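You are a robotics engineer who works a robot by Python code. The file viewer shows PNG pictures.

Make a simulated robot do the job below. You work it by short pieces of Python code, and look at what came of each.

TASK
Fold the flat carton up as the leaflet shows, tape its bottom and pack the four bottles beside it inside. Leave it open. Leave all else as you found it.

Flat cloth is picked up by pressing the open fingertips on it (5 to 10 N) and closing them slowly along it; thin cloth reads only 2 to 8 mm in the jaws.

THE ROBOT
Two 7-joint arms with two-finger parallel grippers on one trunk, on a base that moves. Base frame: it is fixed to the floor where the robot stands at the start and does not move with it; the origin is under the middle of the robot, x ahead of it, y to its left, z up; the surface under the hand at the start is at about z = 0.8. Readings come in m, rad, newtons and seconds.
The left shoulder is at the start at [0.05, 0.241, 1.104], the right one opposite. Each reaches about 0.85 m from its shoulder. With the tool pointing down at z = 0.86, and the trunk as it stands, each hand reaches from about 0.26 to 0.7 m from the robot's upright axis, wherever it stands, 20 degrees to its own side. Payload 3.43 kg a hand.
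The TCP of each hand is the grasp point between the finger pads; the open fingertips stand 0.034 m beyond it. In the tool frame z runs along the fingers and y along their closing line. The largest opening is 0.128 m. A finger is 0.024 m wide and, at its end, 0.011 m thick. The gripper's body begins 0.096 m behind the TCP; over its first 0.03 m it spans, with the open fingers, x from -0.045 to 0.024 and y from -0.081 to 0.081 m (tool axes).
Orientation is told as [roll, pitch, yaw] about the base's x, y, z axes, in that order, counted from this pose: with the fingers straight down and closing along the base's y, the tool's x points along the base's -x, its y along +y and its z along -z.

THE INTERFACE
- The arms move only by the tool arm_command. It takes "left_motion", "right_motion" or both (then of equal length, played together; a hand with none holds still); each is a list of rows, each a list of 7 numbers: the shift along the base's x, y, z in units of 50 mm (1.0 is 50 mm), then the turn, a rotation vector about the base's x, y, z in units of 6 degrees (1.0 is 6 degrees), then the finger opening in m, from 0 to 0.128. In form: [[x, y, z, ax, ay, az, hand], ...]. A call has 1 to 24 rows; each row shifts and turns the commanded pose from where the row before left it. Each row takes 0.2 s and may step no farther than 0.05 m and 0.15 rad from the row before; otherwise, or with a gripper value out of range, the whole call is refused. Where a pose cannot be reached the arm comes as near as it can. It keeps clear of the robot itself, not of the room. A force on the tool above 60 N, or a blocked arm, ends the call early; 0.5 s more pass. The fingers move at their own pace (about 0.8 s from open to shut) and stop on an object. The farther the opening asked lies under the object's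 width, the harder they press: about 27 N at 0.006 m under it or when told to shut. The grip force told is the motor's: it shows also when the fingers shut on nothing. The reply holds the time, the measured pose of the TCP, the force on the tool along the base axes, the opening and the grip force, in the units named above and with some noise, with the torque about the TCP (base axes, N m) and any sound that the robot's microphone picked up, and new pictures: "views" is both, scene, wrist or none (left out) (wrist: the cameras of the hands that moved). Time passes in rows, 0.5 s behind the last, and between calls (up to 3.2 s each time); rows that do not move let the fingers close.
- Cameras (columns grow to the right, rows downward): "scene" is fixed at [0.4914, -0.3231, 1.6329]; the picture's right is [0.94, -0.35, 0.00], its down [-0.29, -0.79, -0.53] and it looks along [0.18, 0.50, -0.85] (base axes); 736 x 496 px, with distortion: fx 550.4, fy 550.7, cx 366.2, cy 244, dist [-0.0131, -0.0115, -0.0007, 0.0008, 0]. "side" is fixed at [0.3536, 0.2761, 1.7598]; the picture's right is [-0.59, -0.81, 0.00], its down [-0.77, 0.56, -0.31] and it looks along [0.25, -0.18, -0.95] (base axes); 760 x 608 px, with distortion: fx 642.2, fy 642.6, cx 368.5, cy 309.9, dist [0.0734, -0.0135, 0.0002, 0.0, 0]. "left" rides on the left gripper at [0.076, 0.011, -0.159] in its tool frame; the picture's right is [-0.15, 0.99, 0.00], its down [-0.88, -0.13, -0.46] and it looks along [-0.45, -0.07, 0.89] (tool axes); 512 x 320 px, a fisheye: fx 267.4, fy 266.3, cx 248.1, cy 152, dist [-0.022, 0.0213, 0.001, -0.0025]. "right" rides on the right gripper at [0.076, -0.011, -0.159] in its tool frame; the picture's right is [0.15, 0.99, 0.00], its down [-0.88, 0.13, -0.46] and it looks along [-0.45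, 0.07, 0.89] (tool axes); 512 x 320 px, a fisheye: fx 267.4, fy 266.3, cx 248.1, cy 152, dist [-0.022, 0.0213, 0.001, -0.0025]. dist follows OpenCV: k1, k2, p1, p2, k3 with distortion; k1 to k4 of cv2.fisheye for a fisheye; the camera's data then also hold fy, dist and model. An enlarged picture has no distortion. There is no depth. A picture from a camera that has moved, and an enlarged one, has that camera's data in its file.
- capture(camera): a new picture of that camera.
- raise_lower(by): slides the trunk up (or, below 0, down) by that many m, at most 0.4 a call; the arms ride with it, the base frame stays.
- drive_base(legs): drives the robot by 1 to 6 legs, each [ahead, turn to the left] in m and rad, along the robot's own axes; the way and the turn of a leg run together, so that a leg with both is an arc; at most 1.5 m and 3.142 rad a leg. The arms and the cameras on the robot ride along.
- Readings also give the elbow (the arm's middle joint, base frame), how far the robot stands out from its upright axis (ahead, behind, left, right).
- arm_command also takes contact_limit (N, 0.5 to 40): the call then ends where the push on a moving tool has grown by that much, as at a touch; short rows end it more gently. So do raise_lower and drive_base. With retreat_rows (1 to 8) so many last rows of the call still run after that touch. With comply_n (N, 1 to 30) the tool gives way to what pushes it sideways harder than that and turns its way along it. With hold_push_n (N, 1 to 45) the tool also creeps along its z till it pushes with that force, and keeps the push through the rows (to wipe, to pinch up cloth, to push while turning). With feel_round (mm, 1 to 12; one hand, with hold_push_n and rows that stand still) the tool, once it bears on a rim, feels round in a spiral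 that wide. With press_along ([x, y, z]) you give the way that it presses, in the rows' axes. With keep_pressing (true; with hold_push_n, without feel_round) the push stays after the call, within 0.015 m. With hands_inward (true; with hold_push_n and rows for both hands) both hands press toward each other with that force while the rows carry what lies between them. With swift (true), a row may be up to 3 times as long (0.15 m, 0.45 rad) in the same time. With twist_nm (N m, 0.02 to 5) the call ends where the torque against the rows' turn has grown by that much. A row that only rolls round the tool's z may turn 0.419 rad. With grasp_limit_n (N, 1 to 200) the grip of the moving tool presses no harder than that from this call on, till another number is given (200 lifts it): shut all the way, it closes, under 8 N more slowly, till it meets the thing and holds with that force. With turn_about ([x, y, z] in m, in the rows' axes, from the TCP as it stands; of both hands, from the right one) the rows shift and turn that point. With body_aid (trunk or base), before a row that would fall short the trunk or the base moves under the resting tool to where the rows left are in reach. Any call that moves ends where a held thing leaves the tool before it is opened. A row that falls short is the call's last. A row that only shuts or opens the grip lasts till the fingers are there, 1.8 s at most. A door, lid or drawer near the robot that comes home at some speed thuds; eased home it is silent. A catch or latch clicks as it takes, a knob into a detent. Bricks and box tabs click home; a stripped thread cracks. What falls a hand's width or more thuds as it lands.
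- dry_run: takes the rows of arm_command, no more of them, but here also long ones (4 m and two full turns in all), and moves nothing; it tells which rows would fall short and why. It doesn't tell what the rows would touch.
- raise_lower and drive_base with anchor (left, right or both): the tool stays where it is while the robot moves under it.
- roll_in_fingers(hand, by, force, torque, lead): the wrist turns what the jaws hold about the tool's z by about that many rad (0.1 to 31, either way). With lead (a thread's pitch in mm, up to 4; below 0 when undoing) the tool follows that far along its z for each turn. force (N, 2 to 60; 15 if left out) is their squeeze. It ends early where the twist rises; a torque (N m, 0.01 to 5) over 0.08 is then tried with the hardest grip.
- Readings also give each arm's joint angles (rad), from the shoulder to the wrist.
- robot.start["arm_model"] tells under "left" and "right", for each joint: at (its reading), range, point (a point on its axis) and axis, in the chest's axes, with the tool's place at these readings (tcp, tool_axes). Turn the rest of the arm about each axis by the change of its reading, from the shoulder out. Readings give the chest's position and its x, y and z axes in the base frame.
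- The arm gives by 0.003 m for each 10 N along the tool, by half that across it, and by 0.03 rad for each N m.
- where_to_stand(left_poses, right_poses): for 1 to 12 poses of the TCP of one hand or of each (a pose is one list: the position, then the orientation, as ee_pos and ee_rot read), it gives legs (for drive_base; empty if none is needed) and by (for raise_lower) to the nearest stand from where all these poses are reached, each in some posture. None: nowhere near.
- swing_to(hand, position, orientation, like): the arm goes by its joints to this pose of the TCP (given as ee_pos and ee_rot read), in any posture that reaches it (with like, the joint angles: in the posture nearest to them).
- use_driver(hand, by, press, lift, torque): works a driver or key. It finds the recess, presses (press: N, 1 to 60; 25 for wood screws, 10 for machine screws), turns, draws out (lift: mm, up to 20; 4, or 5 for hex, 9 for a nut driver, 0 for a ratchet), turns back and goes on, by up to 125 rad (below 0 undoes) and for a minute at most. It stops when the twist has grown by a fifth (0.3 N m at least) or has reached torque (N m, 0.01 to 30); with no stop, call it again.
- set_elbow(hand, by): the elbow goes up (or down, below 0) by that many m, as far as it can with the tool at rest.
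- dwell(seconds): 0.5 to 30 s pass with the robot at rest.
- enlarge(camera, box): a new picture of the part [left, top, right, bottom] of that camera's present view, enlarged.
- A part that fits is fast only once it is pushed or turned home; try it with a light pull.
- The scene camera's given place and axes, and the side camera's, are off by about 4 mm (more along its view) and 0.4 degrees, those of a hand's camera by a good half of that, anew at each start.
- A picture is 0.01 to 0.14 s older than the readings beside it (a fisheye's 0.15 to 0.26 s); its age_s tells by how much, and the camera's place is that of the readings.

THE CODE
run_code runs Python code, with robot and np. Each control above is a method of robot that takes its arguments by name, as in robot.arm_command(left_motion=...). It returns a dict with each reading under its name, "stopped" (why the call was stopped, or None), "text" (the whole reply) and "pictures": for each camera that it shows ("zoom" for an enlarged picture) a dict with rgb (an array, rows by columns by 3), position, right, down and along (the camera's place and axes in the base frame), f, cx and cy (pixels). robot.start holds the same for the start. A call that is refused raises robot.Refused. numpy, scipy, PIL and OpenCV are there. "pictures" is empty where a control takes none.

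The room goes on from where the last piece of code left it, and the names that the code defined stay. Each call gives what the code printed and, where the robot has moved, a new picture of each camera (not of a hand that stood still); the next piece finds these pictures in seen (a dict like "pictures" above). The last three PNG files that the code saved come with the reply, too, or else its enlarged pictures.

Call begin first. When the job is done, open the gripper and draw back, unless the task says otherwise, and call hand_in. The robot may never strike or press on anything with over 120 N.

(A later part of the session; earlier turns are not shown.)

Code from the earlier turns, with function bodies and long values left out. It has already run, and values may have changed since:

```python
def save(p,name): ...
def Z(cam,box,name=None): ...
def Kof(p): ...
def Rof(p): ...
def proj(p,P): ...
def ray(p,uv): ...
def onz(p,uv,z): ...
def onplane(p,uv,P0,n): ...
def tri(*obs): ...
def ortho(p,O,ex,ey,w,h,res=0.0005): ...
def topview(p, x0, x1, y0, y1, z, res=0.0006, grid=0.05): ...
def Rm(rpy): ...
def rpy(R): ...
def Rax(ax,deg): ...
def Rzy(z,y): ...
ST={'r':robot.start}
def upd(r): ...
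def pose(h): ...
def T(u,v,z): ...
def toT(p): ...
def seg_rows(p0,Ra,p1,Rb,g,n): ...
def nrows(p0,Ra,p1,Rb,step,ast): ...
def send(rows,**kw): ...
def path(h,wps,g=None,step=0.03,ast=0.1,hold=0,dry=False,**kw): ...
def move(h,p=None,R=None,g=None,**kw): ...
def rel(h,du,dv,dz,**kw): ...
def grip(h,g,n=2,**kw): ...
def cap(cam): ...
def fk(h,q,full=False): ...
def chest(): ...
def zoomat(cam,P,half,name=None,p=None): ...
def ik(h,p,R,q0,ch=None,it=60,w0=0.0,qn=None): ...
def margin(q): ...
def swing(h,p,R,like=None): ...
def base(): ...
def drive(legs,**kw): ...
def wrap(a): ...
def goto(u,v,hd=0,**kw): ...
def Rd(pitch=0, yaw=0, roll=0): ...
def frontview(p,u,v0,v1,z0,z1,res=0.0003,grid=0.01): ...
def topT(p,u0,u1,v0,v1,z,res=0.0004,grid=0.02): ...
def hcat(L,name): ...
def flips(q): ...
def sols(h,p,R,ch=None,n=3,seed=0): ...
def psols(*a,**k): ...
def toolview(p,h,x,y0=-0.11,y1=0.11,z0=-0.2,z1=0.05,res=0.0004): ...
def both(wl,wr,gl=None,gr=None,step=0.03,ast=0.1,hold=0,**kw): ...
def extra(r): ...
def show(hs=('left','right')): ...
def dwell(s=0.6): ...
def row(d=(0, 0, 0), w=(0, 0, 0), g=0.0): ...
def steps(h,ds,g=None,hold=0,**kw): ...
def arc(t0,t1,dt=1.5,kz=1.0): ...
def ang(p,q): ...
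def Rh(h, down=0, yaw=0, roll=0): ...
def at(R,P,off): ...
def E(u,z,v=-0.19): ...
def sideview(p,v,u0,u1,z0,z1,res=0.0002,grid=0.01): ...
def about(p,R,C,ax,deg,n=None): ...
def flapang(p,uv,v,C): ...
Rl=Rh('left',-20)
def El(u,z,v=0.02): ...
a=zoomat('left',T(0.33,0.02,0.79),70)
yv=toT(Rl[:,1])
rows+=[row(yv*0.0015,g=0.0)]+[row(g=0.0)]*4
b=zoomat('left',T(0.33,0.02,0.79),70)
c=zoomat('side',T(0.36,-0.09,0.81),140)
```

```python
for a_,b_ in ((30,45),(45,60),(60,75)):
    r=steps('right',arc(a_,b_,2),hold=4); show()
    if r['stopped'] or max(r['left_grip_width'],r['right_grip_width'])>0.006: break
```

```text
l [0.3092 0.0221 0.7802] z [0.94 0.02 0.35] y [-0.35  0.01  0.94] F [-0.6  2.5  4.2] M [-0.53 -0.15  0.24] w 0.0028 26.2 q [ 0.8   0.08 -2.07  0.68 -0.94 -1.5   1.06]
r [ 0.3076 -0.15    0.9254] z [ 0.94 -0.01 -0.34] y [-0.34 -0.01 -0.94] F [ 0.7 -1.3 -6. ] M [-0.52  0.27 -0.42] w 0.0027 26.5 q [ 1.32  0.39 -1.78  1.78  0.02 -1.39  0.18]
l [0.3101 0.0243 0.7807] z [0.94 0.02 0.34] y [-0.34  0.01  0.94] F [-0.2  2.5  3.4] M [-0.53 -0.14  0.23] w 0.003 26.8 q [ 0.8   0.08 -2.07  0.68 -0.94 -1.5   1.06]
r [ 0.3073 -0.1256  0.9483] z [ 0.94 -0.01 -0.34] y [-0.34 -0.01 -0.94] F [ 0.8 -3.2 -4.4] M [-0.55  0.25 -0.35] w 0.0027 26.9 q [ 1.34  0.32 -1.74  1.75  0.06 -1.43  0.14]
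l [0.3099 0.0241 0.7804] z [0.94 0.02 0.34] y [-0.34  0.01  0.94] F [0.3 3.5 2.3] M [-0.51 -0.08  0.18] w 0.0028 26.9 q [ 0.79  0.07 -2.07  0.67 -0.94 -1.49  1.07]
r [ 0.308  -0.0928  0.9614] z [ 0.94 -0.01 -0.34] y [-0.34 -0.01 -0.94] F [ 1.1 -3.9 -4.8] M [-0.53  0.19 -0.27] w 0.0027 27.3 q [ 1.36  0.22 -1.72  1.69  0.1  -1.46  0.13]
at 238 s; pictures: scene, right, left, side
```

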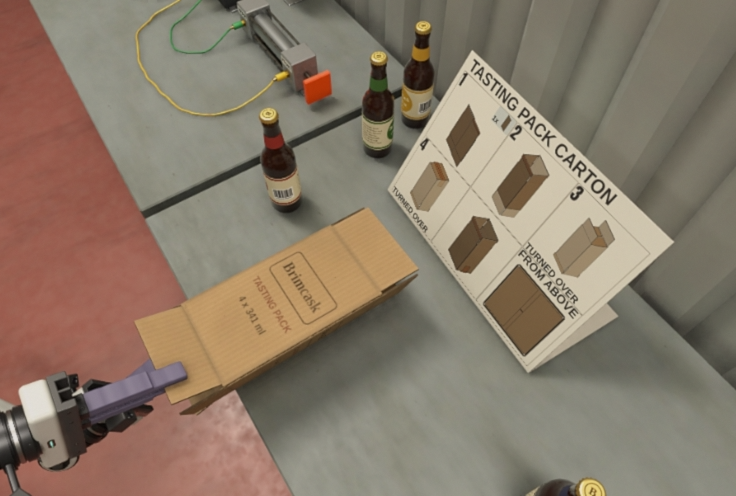

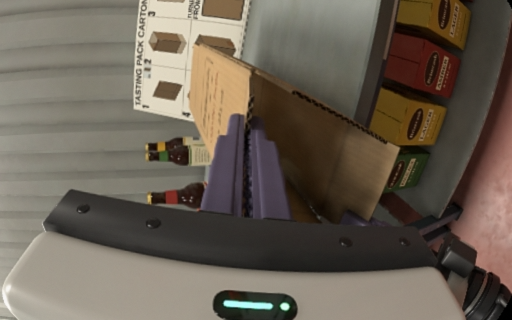

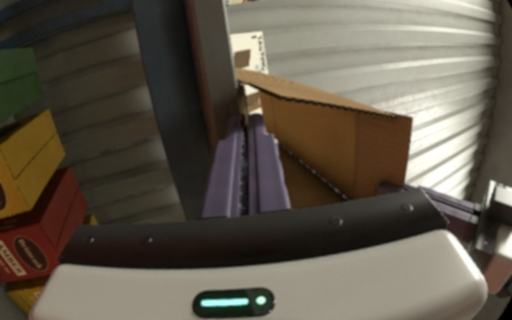

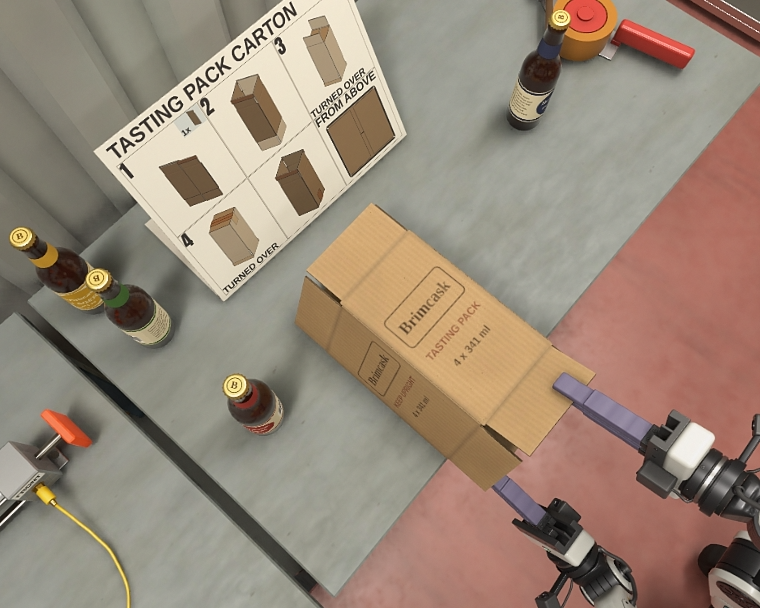

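```python
def tang(th):
    r=ST['r']; t=np.array([0,np.sin(np.radians(th)),np.cos(np.radians(th))]); return round(float(toT(r['left_wrist_force'])@t),2),round(float(toT(r['right_wrist_force'])@t),2)
for a_,b_ in ((75,90),(90,100),(100,112),(112,102),(102,96),(96,90)):
    r=steps('right',arc(a_,b_,2),hold=6); print(b_,tang(b_),toT(pose('right')[0]-pose('left')[0]),r['left_grip_width'],r['right_grip_width'])
    if r['stopped'] or max(r['left_grip_width'],r['right_grip_width'])>0.006: break
show()
```

```text
90 (4.33, -3.08) [-0.0006 -0.083   0.1857] 0.0028 0.0027
100 (3.83, -3.36) [-0.0014 -0.0607  0.1862] 0.0028 0.0027
112 (4.29, -3.79) [-0.0014 -0.0332  0.1786] 0.0028 0.0023
102 (1.71, -1.74) [-0.0012 -0.0522  0.1835] 0.0023 0.0023
96 (1.04, -0.75) [-0.0016 -0.0653  0.1844] 0.0023 0.0023
90 (0.81, -1.04) [-0.0023 -0.0787  0.1851] 0.0023 0.0023
l [0.3096 0.0212 0.7793] z [0.94 0.   0.34] y [-0.34 -0.    0.94] F [-0.4  0.8  1.9] M [-0.08  0.04  0.14] w 0.0023 26.6 q [ 0.8   0.08 -2.07  0.7  -0.94 -1.49  1.05]
r [ 0.3073 -0.0575  0.9644] z [ 0.94  0.   -0.34] y [-0.34  0.   -0.94] F [ 0.1 -1.  -3.6] M [-0.21  0.13 -0.17] w 0.0023 26.9 q [ 1.35  0.12 -1.69  1.61  0.11 -1.48  0.11]
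at 252 s; pictures: scene, right, left, side
```

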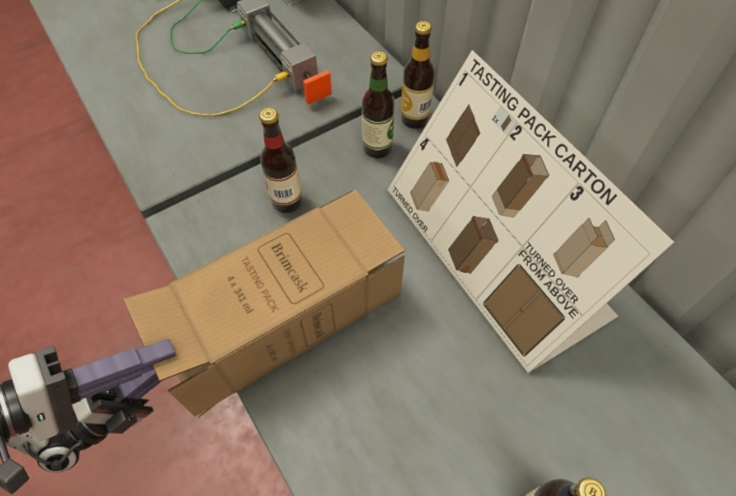

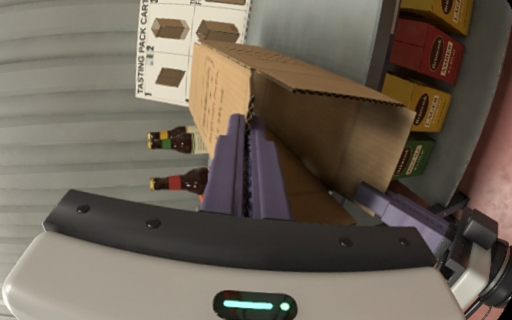

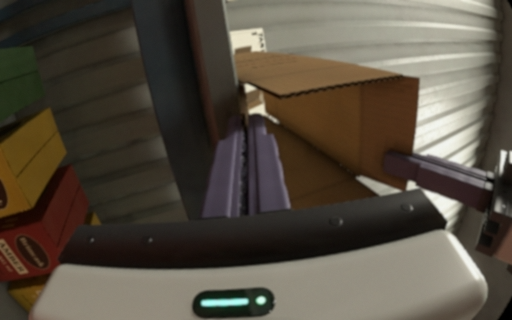

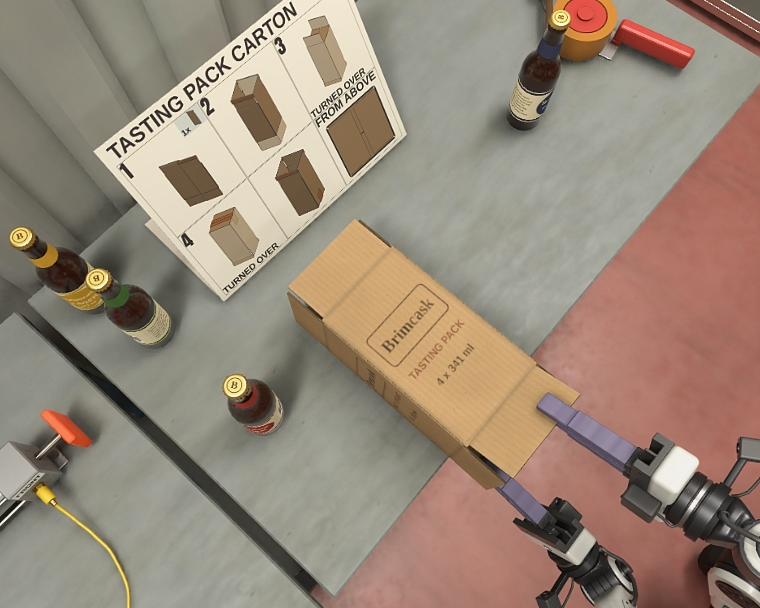

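```python
for a_,b_ in ((90,112),(112,126),(126,110),(110,100),(100,90),(90,82),(82,90)):
    r=steps('right',arc(a_,b_,2),hold=1); r=dwell(2); print(b_,tang(b_),toT(pose('right')[0]-pose('left')[0]),r['left_grip_width'],r['right_grip_width'],toT(r['left_wrist_torque'])[0].round(2),toT(r['right_wrist_torque'])[0].round(2))
    if r['stopped'] or max(r['left_grip_width'],r['right_grip_width'])>0.006: break
show()
```

```text
112 (2.46, -3.24) [-0.0018 -0.0305  0.1772] 0.0023 0.0023 -0.29 -0.3
126 (2.71, -2.52) [-0.0007 -0.0027  0.1615] 0.0023 0.0023 -0.21 -0.28
110 (1.06, -1.36) [-0.0021 -0.0343  0.1796] 0.0023 0.0023 -0.14 -0.14
100 (-1.01, -0.6) [-0.0027 -0.0552  0.1856] 0.0023 0.0023 -0.1 -0.15
90 (-0.79, 2.23) [-0.0017 -0.0784  0.1872] 0.0023 0.0023 -0.04 -0.08
82 (-1.7, 2.04) [-0.0013 -0.0947  0.185 ] 0.0023 0.0023 0.05 -0.04
90 (0.67, 0.13) [-0.0005 -0.079   0.1854] 0.0023 0.0023 -0.08 -0.09
l [0.3089 0.0208 0.7789] z [0.94 0.   0.34] y [-0.34  0.    0.94] F [-0.3  0.7  1.8] M [-0.08 -0.02  0.08] w 0.0023 27.0 q [ 0.8   0.08 -2.07  0.7  -0.94 -1.49  1.05]
r [ 0.3083 -0.0582  0.9643] z [ 0.94  0.   -0.34] y [-0.34  0.   -0.94] F [ 0.3  0.1 -2.9] M [-0.09  0.13 -0.09] w 0.0023 27.2 q [ 1.35  0.12 -1.69  1.61  0.11 -1.47  0.12]
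at 277 s; pictures: scene, side
```

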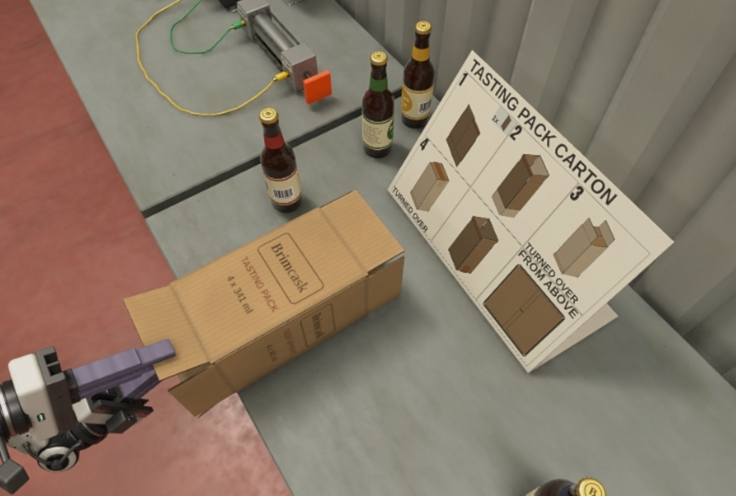

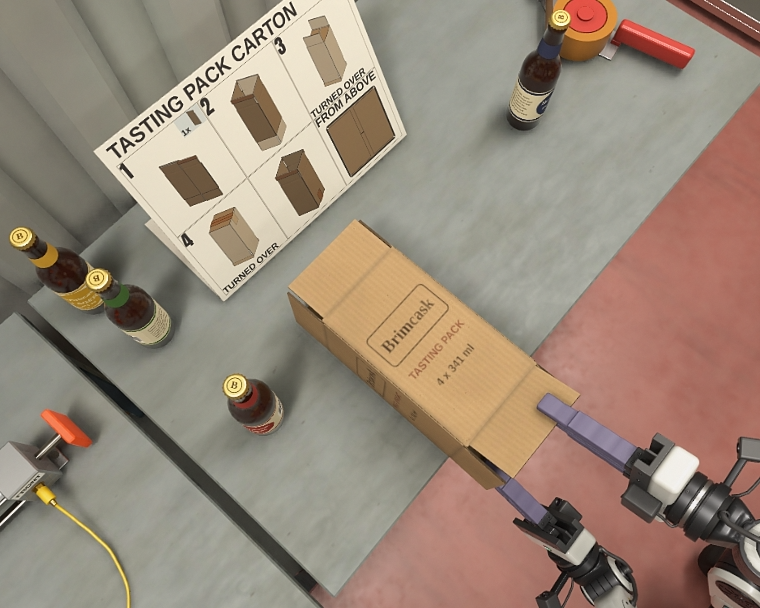

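```python
r=steps('right',[(0,0,-0.001)],hold=1)
r=send({'left':[row(g=0.03)]*5}); r=send({'right':[row(g=0.03)]*5}); show()
pl,Rl_=pose('left'); pr_,Rr_=pose('right')
r=both([(pl-Rl_[:,2]*0.05,None)],[(pr_-Rr_[:,2]*0.05,None)],step=0.008)
r=both([(T(0.22,0.13,0.80),Rh('left',0))],[(T(0.22,-0.04,0.95),Rh('right',5))],gr=0.05,hold=2); show()
a=zoomat('right',T(0.37,-0.025,0.875),125)
c=zoomat('side',T(0.45,-0.03,0.9),190)
hcat([frontview(a,0.374,-0.14,0.09,0.78,0.98,0.0003),topT(c,0.26,0.72,-0.15,0.12,0.942,0.0007)],'a.png')
```

```text
l [0.3089 0.0207 0.7786] z [0.94 0.   0.34] y [-0.34 -0.    0.94] F [-0.2  0.3  0.1] M [0.   0.   0.03] w 0.0306 0.0 q [ 0.8   0.08 -2.07  0.7  -0.94 -1.49  1.05]
r [ 0.3069 -0.0585  0.9633] z [ 0.94  0.   -0.34] y [-0.34 -0.   -0.94] F [0.  0.5 0.2] M [ 0.01 -0.03  0.01] w 0.0294 0.1 q [ 1.35  0.12 -1.7   1.61  0.11 -1.47  0.11]
l [0.2221 0.1304 0.7994] z [ 1.    0.   -0.01] y [ 0.01 -0.    1.  ] F [ 0.2 -0.5 -0.5] M [-0.01 -0.03  0.01] w 0.0306 0.0 q [ 1.01  0.7  -2.15  1.7  -0.84 -1.49  0.77]
r [ 0.2191 -0.0399  0.9495] z [ 1.  -0.  -0.1] y [-0.1  0.  -1. ] F [-0.8 -0.7 -0.7] M [0.04 0.01 0.  ] w 0.0503 0.1 q [ 1.25  0.02 -1.9   1.74 -0.22 -1.8   0.3 ]
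at 285 s; pictures: scene, right, left, side, a.png
```

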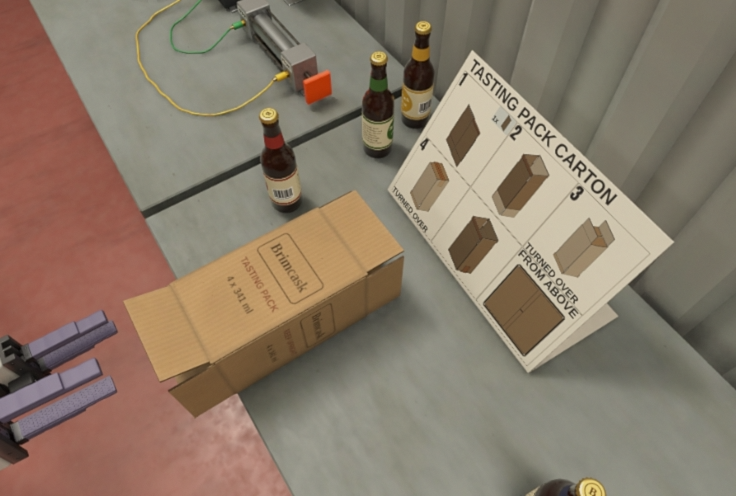

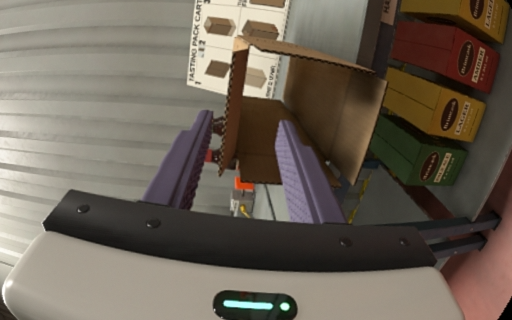

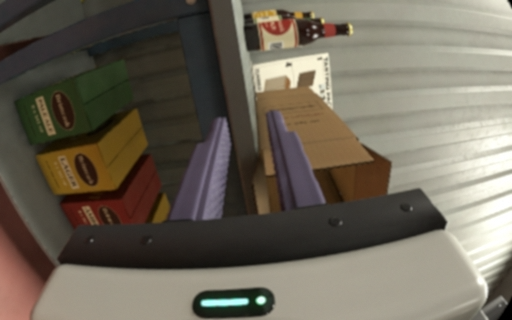

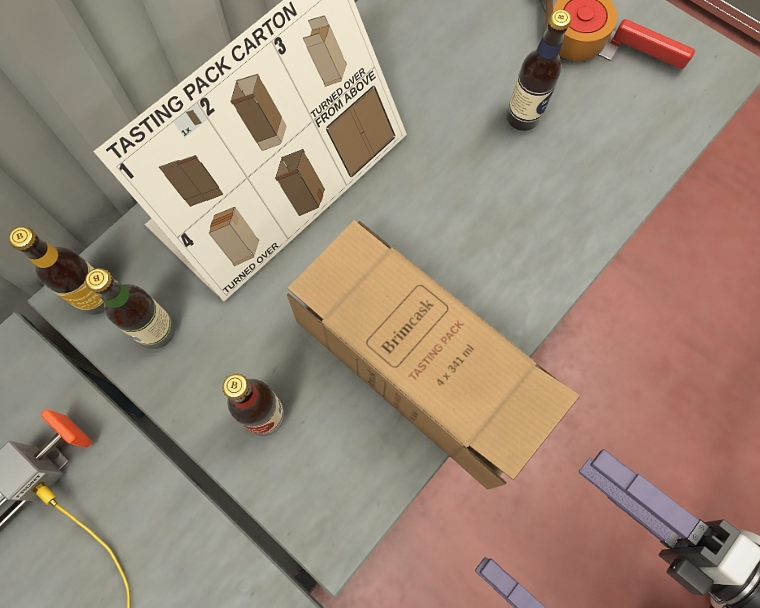

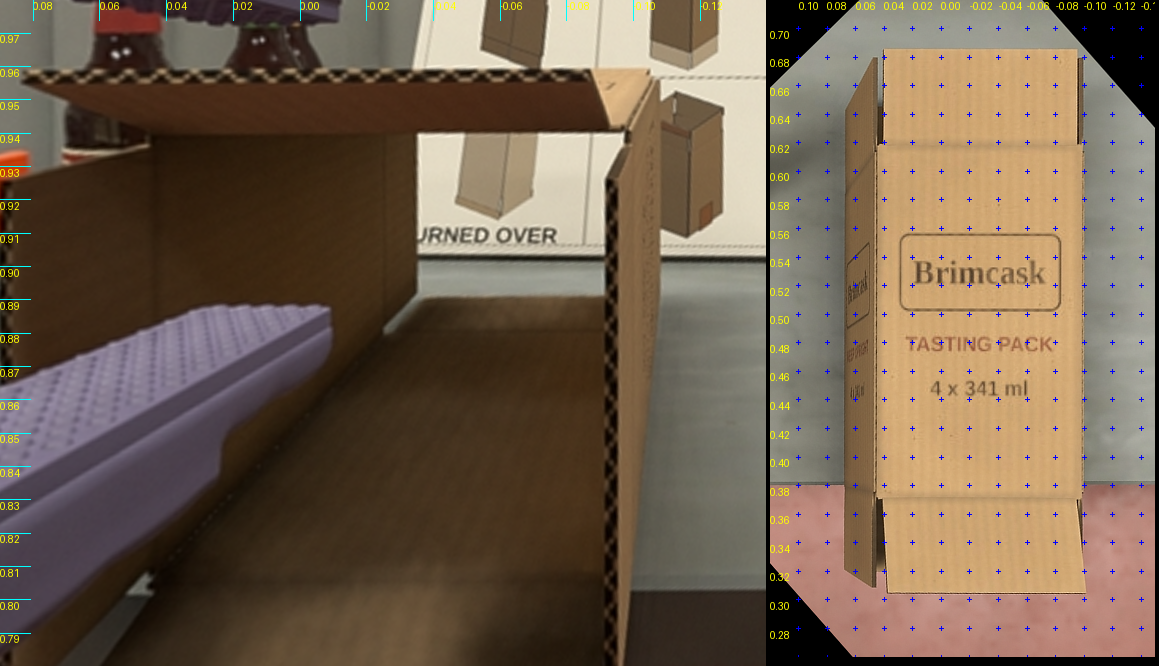

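```python
r=path('left',[(T(0.17,0.22,0.90),Rh('left',30)),(T(0.12,0.28,1.10),Rh('left',65))]); 
r=path('right',[(T(0.25,-0.027,0.949),Rh('right',0)),(T(0.383,-0.027,0.949),None),(T(0.383,-0.027,0.9415),None)],g=0.06,step=0.015,hold=2); show()
a=zoomat('right',T(0.38,-0.06,0.94),100)
r=send({'right':[row(g=g) for g in (0.045,0.03,0.02,0.012,0.0,0.0,0.0,0.0)]}); show('right')
b=zoomat('right',T(0.38,-0.06,0.94),100); hcat([a['rgb'],b['rgb']],'a.png')
```

```text
l [0.1197 0.2819 1.0989] z [ 0.43 -0.01 -0.9 ] y [ 0.9  -0.    0.43] F [-0.7  0.6  0.2] M [0.   0.   0.04] w 0.0306 0.1 q [ 2.1   1.43 -1.59  2.09  1.62 -1.62 -0.91]
r [ 0.3839 -0.0279  0.9417] z [ 1.   -0.01  0.  ] y [ 0. -0. -1.] F [-0.6 -0.7 -0.3] M [-0.01 -0.01 -0.01] w 0.0604 0.1 q [ 1.26 -0.12 -1.9   1.03 -0.27 -1.26  0.42]
r [ 0.3836 -0.0277  0.942 ] z [ 1.   -0.   -0.01] y [-0.01 -0.   -1.  ] F [ 0.1  0.3 -1. ] M [0.01 0.12 0.02] w 0.0031 26.8 q [ 1.26 -0.12 -1.9   1.04 -0.26 -1.26  0.42]
at 295 s; pictures: scene, right, left, side, a.png
```

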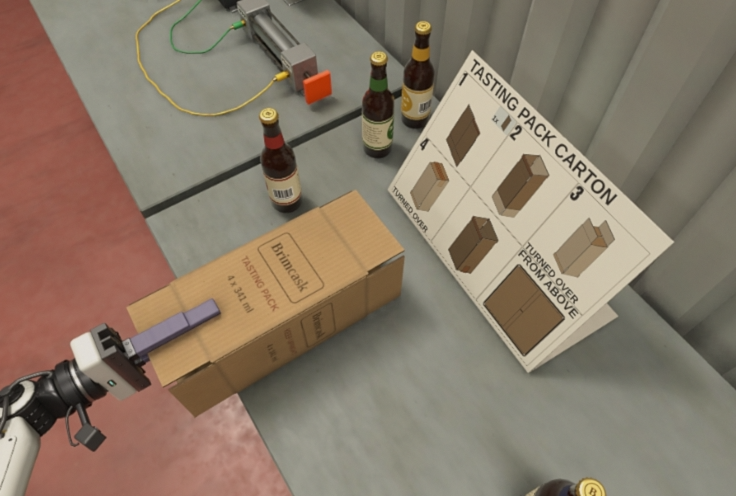

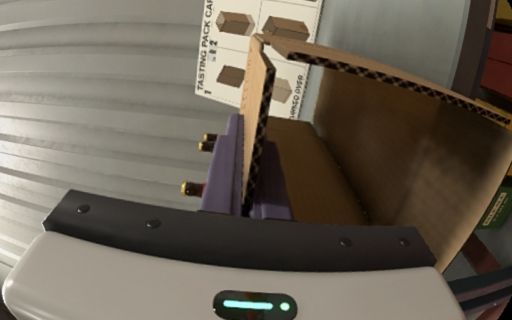

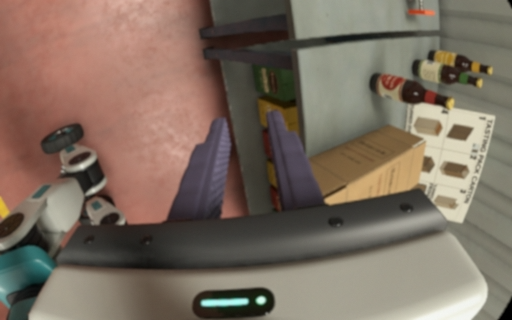

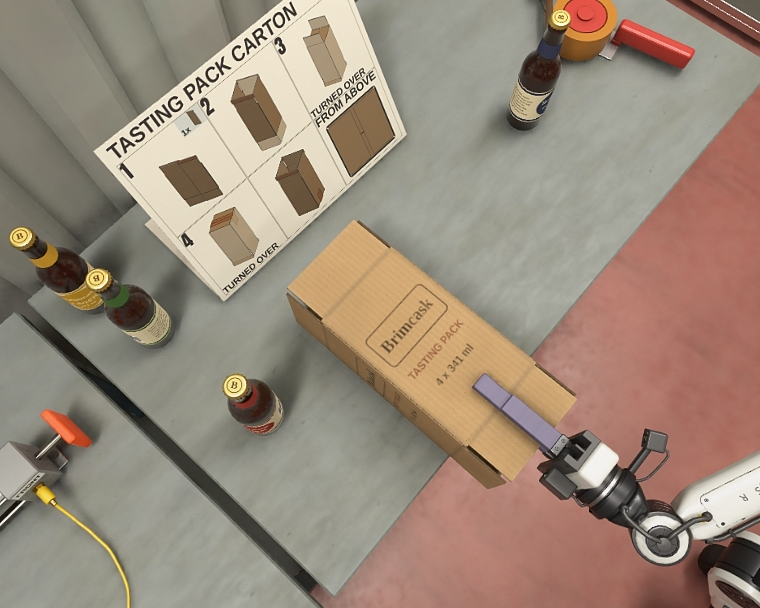

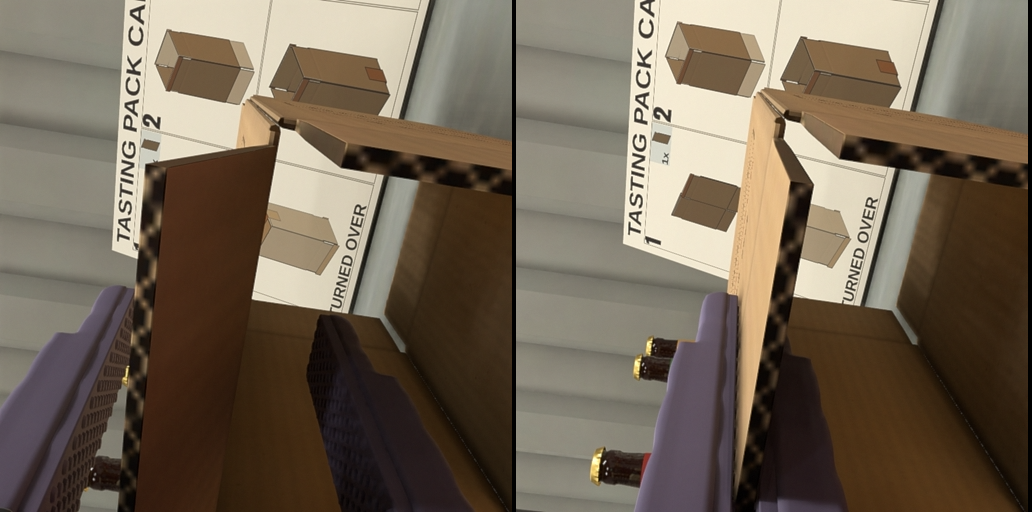

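```python
r=move('right',T(0.37,-0.04,1.0),Rh('right',0),step=0.012,hold=2); show('right')
r=upd(robot.raise_lower(by=0.06)); show('right'); print(ST['r']['trunk travel left (down, up)'])
wps=[(T(0.33,-0.10,1.12),Rh('right',30)),(T(0.26,-0.13,1.17),Rh('right',60)),(T(0.22,-0.13,1.17),Rh('right',90))]
path('right',wps,step=0.04,ast=0.12,dry=True)
```

```text
r [ 0.3691 -0.0407  1.0005] z [ 1.   -0.    0.01] y [ 0.01  0.   -1.  ] F [-0.8 -0.3 -1.8] M [-0.02  0.14  0.  ] w 0.0031 27.2 q [ 1.37 -0.01 -1.85  1.28 -0.2  -1.36  0.33]
r [ 0.3695 -0.0413  1.0594] z [ 1.   -0.    0.01] y [ 0.01  0.   -1.  ] F [ 0.4  0.3 -1.6] M [-0.03  0.15 -0.02] w 0.0031 27.2 q [ 1.38 -0.01 -1.86  1.28 -0.19 -1.36  0.34]
[-0.392, 0.009]
every row is in reach
at 298 s; pictures: scene, right, left, side
```

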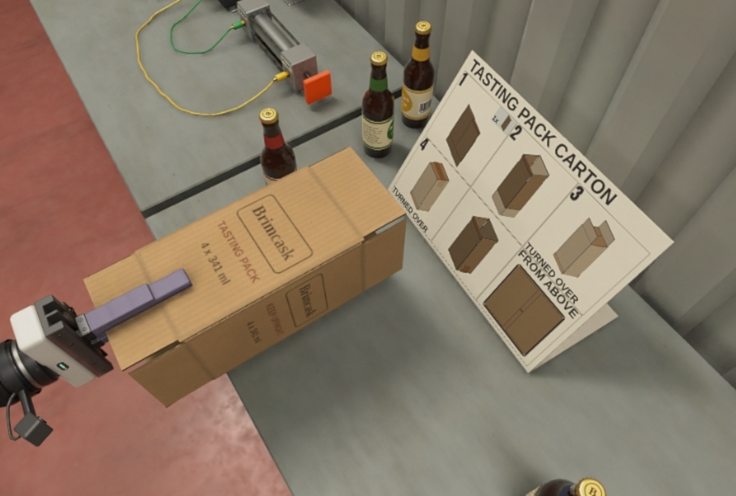

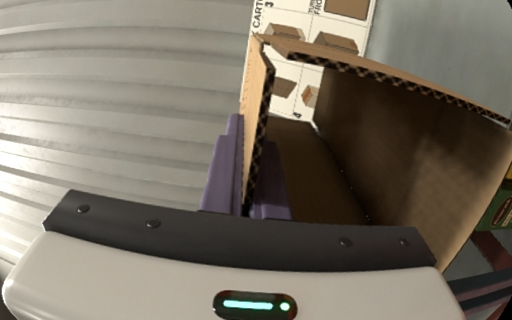

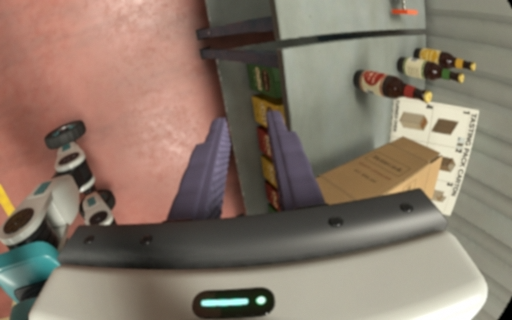

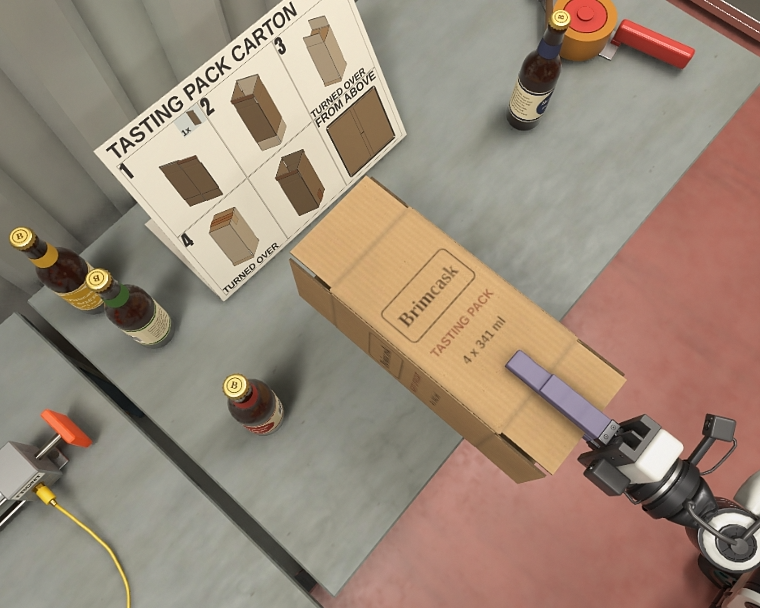

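```python
r=path('right',wps,step=0.02,ast=0.07,hold=2); show('right')
print(base(),toT([*base()[:2],0]))
drive([[0.345,0]]); show()
```

```text
r [ 0.2195 -0.1296  1.1719] z [ 0.    0.01 -1.  ] y [-1. -0. -0.] F [ 0.1 -0.1 -1.3] M [-0.03 -0.06 -0.03] w 0.0031 26.9 q [ 1.84  0.12 -1.36  1.06  1.69 -1.91 -0.59]
[-0.271  -0.1601  0.222 ] [-0.2994 -0.0971  0.    ]
base T [ 0.0411 -0.0923] head 0.1 None
l [0.4608 0.2833 1.1587] z [ 0.43 -0.   -0.9 ] y [ 0.9  -0.    0.43] F [-1.   0.   0.2] M [ 0.02 -0.02  0.  ] w 0.0306 0.1 q [ 2.1   1.43 -1.59  2.09  1.62 -1.62 -0.92]
r [ 0.5603 -0.1266  1.1712] z [ 0.01  0.   -1.  ] y [-1.   -0.   -0.01] F [ 0.3 -1.  -1. ] M [-0.02 -0.12 -0.01] w 0.0031 26.9 q [ 1.84  0.12 -1.36  1.06  1.69 -1.91 -0.59]
at 307 s; pictures: scene, right, left, side
```

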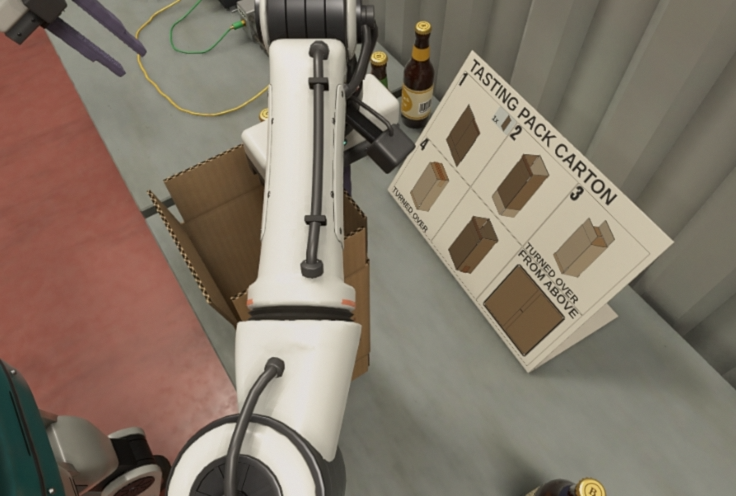

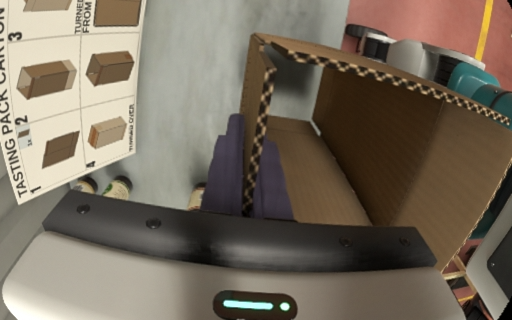

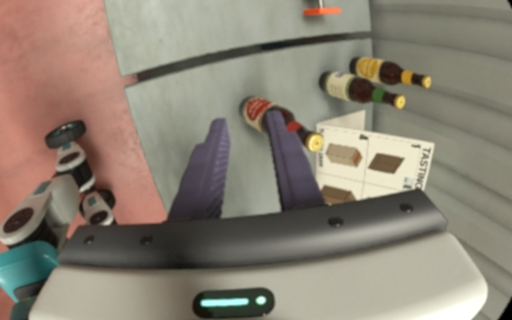

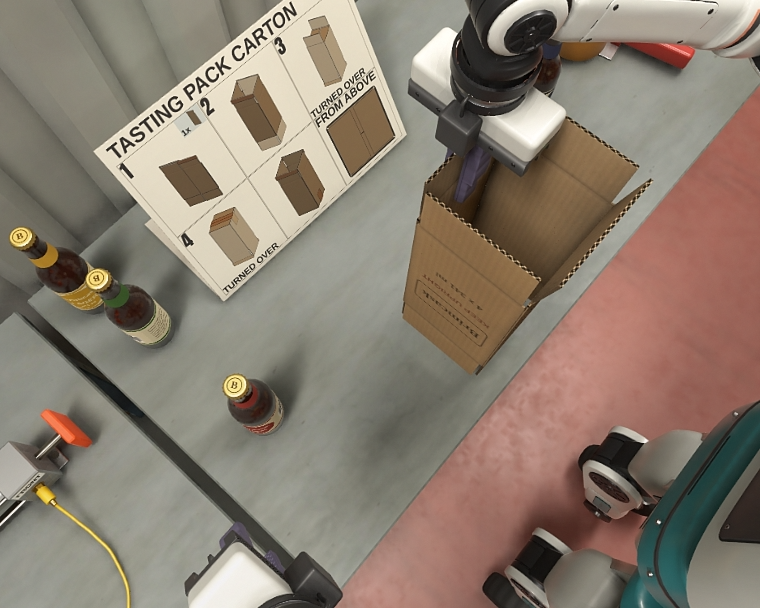

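```python
r=move('right',T(0.579,-0.12,1.122),Rd(0,90),step=0.012,hold=2); show('right')
r=steps('right',[(0,0,-0.002)]*14,contact_limit=3); r=dwell(); show('right')
z0=pose('right')[0][2]
for i in range(4):
    r=steps('right',[(0,0,-0.0015)],hold=4); show('right')
a=zoomat('side',T(0.51,-0.12,0.85),80); b=zoomat('scene',T(0.51,-0.12,0.85),80); hcat([a['rgb'],b['rgb']],'a.png')
```

```text
r [ 0.5818 -0.1204  1.1217] z [ 0.  0. -1.] y [-1. -0. -0.] F [-0.5  0.6 -1.3] M [-0.   -0.09  0.01] w 0.0031 27.0 q [ 1.78  0.11 -1.45  1.02  1.68 -1.8  -0.63]
STOPPED stopped in row 9 (right hand): the force on the tool changed by as much as was asked; the commanded pose now lies on the row's line, as far along as the tool got
r [ 0.5792 -0.1189  1.1073] z [ 0. -0. -1.] y [-1.  0. -0.] F [-0.4 -1.5  0.3] M [-0.03 -0.05  0.03] w 0.0031 26.9 q [ 1.76  0.11 -1.45  1.04  1.67 -1.78 -0.62]
r [ 0.5792 -0.1188  1.1072] z [-0. -0. -1.] y [-1.  0.  0.] F [1.  0.2 2.2] M [-0.12 -0.06  0.05] w 0.0031 27.1 q [ 1.76  0.11 -1.45  1.04  1.66 -1.78 -0.62]
r [ 0.5787 -0.1192  1.1073] z [-0.  0. -1.] y [-1.  0.  0.] F [1.  0.9 4.6] M [-0.08  0.01 -0.01] w 0.0031 27.1 q [ 1.76  0.11 -1.45  1.04  1.67 -1.78 -0.62]
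r [ 0.5802 -0.12    1.109 ] z [ 0. -0. -1.] y [-1.  0. -0.] F [0.3 2.2 7.9] M [-0.13  0.04  0.02] w 0.0031 27.3 q [ 1.76  0.11 -1.45  1.04  1.66 -1.78 -0.62]
r [ 0.5803 -0.12    1.1089] z [-0. -0. -1.] y [-1.  0.  0.] F [0.5 0.7 9.7] M [-0.18  0.05 -0.02] w 0.0031 26.4 q [ 1.76  0.11 -1.45  1.04  1.66 -1.78 -0.62]
at 315 s; pictures: scene, right, side, a.png
```

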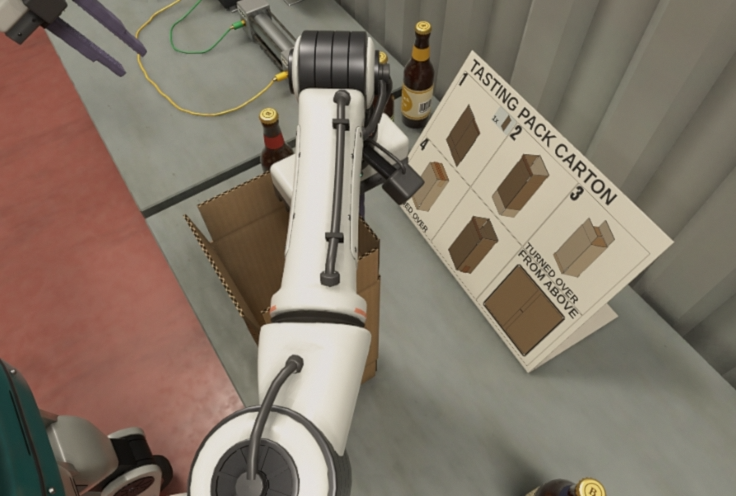

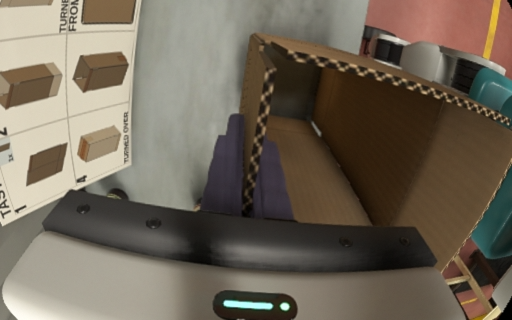

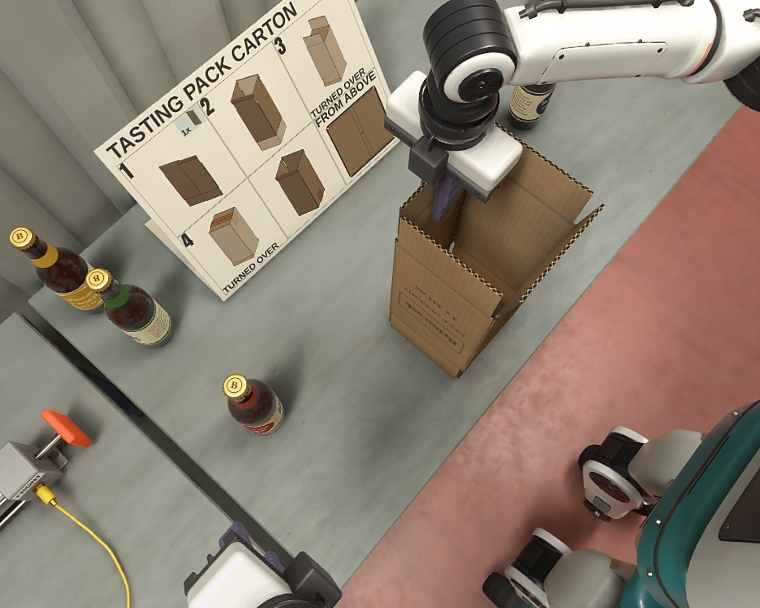

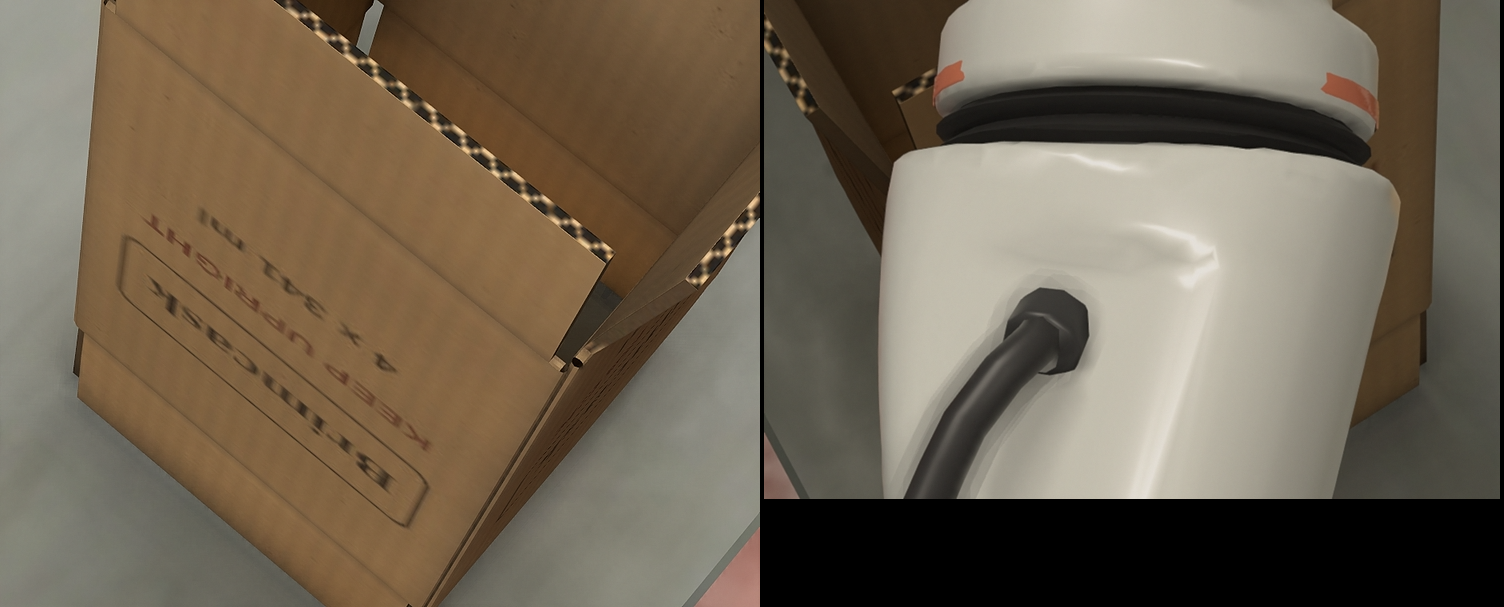

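```python
r=steps('right',[(0,0,0.0015)]*4,hold=2); show('right')
r=send({'right':[row(g=g) for g in (0.008,0.016,0.028,0.04,0.05,0.05,0.05)]}); show('right')
r=move('right',T(0.582,-0.12,1.17),Rd(0,90),step=0.012); 
r=move('right',T(0.582,-0.12,1.24),Rd(6,90),step=0.012); show('right')
r=move('right',T(0.53,-0.36,1.25),Rd(35,90),step=0.025); show('right')
a=zoomat('side',T(0.51,-0.12,1.08),150); b=zoomat('scene',T(0.51,-0.12,1.08),150); hcat([a['rgb'],b['rgb']],'a.png')
hcat([topT(a,0.38,0.64,-0.25,0.01,1.18,0.0004),topT(b,0.38,0.64,-0.25,0.01,1.18,0.0004)],'b.png')
```

```text
r [ 0.5804 -0.1202  1.1091] z [-0. -0. -1.] y [-1.  0.  0.] F [-0.1 -0.2  0.5] M [-0.07 -0.04 -0.01] w 0.0031 27.5 q [ 1.76  0.11 -1.45  1.04  1.66 -1.78 -0.61]
r [ 0.5804 -0.1202  1.1094] z [-0. -0. -1.] y [-1.  0.  0.] F [0.4 0.5 0.3] M [ 0.01  0.02 -0.02] w 0.0505 0.1 q [ 1.76  0.11 -1.45  1.04  1.66 -1.78 -0.61]
r [ 0.582  -0.1193  1.2382] z [ 0.    0.1  -0.99] y [-1. -0. -0.] F [0.6 0.1 0.4] M [-0.01  0.01  0.  ] w 0.0505 0.1 q [ 1.96  0.02 -1.34  0.72  1.74 -1.94 -0.76]
r [ 0.5318 -0.361   1.2502] z [-0.    0.58 -0.81] y [-1. -0. -0.] F [-0.8 -0.1 -0.3] M [ 0.03  0.   -0.01] w 0.0505 0.1 q [ 1.77  0.89 -1.11  1.23  2.09 -1.89 -0.94]
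at 326 s; pictures: scene, right, side, a.png, b.png
```

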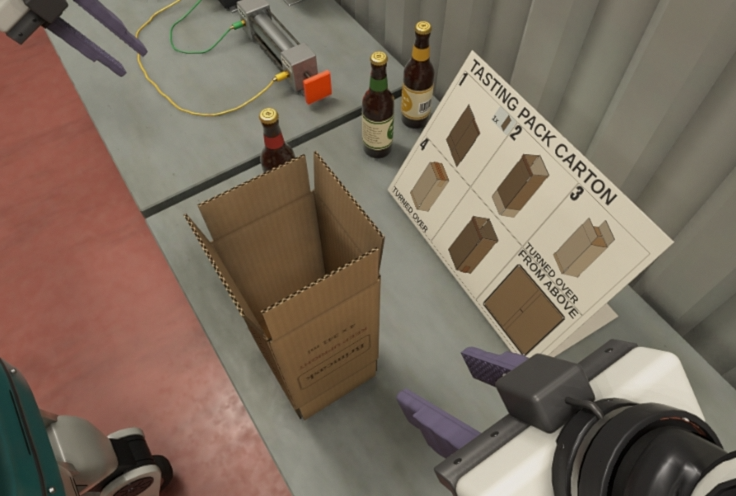

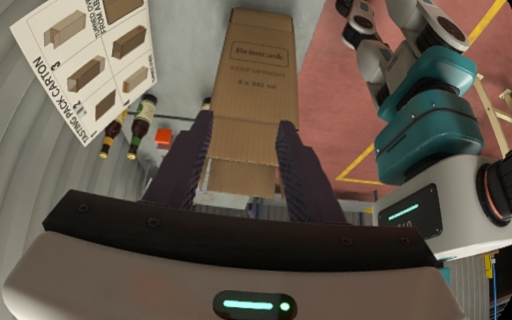

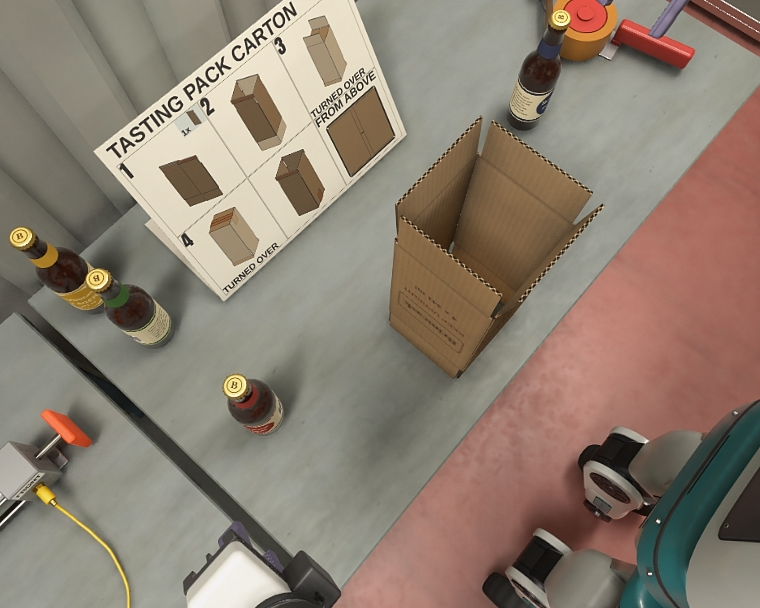

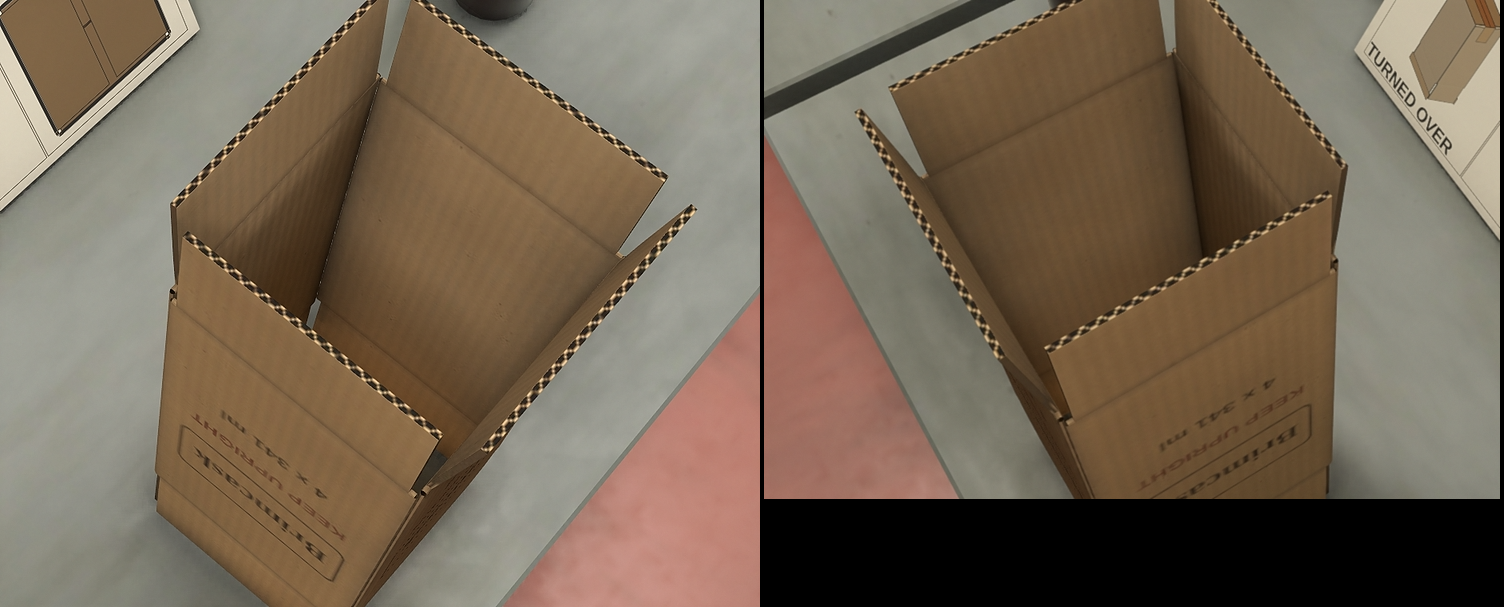

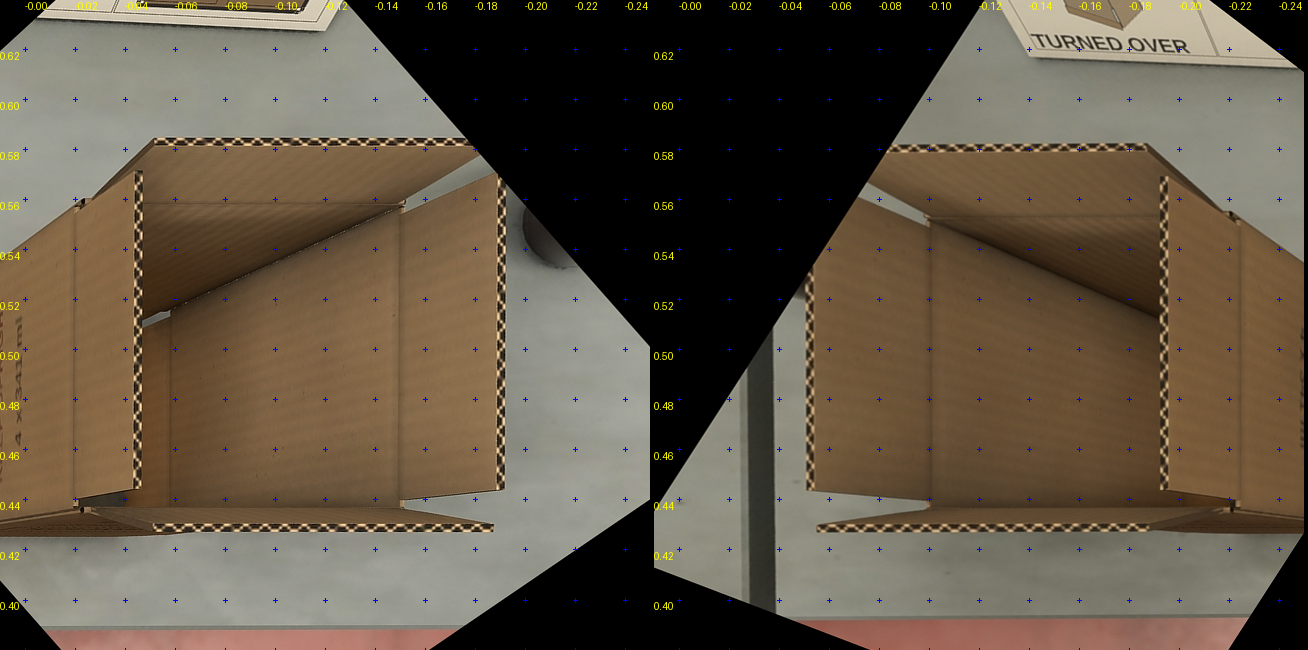

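```python
CU,CV=0.5115,-0.120; HW,HN=0.0715,0.0665; ZI,ZO=1.1115,1.115; TB=0.0035
RL,RR=Rd(45,-90),Rd(45,90)
def inner_tip(side,phi,r=0.042,gap=0.0):
    # side +1 left, -1 right ; returns TCP for closed hand touching the flap's outer face
    f=np.radians(phi); R=RL if side>0 else RR
    d=T(0,-side*np.sin(f),np.cos(f)); n=T(0,side*np.cos(f),np.sin(f))
    H=T(CU,CV+side*HW,ZI)
    tip=H+d*r+n*(TB+gap+0.0115*abs(R[:,0]@n))
    return tip-R[:,2]*0.034
r=both([(T(0.50,0.14,1.24),Rd(40,-90)),(inner_tip(1,0,gap=0.03),RL),(inner_tip(1,0,gap=0.008),RL)],[(T(0.52,-0.33,1.22),RR),(inner_tip(-1,0,gap=0.03),RR),(inner_tip(-1,0,gap=0.008),RR)],gl=0.0,gr=0.0,step=0.02,hold=2); show()
a=zoomat('side',T(0.51,-0.12,1.15),170); b=zoomat('scene',T(0.51,-0.12,1.15),170); hcat([a['rgb'],b['rgb']],'a.png')
```

```text
l [ 0.5115 -0.0084  1.1775] z [-0.   -0.71 -0.71] y [ 1. -0.  0.] F [ 0.5  0.1 -0.1] M [-0.   -0.02  0.02] w 0.0 19.0 q [ 1.84  0.83 -1.56  1.66  2.31 -1.19 -0.78]
r [ 0.5106 -0.235   1.1778] z [-0.    0.7  -0.72] y [-1. -0.  0.] F [ 0.3 -0.6  0.3] M [ 0.01  0.03 -0.03] w 0.0 21.1 q [ 1.57  0.92 -1.17  1.64  2.16 -1.42 -0.76]
at 330 s; pictures: scene, right, left, side, a.png
```

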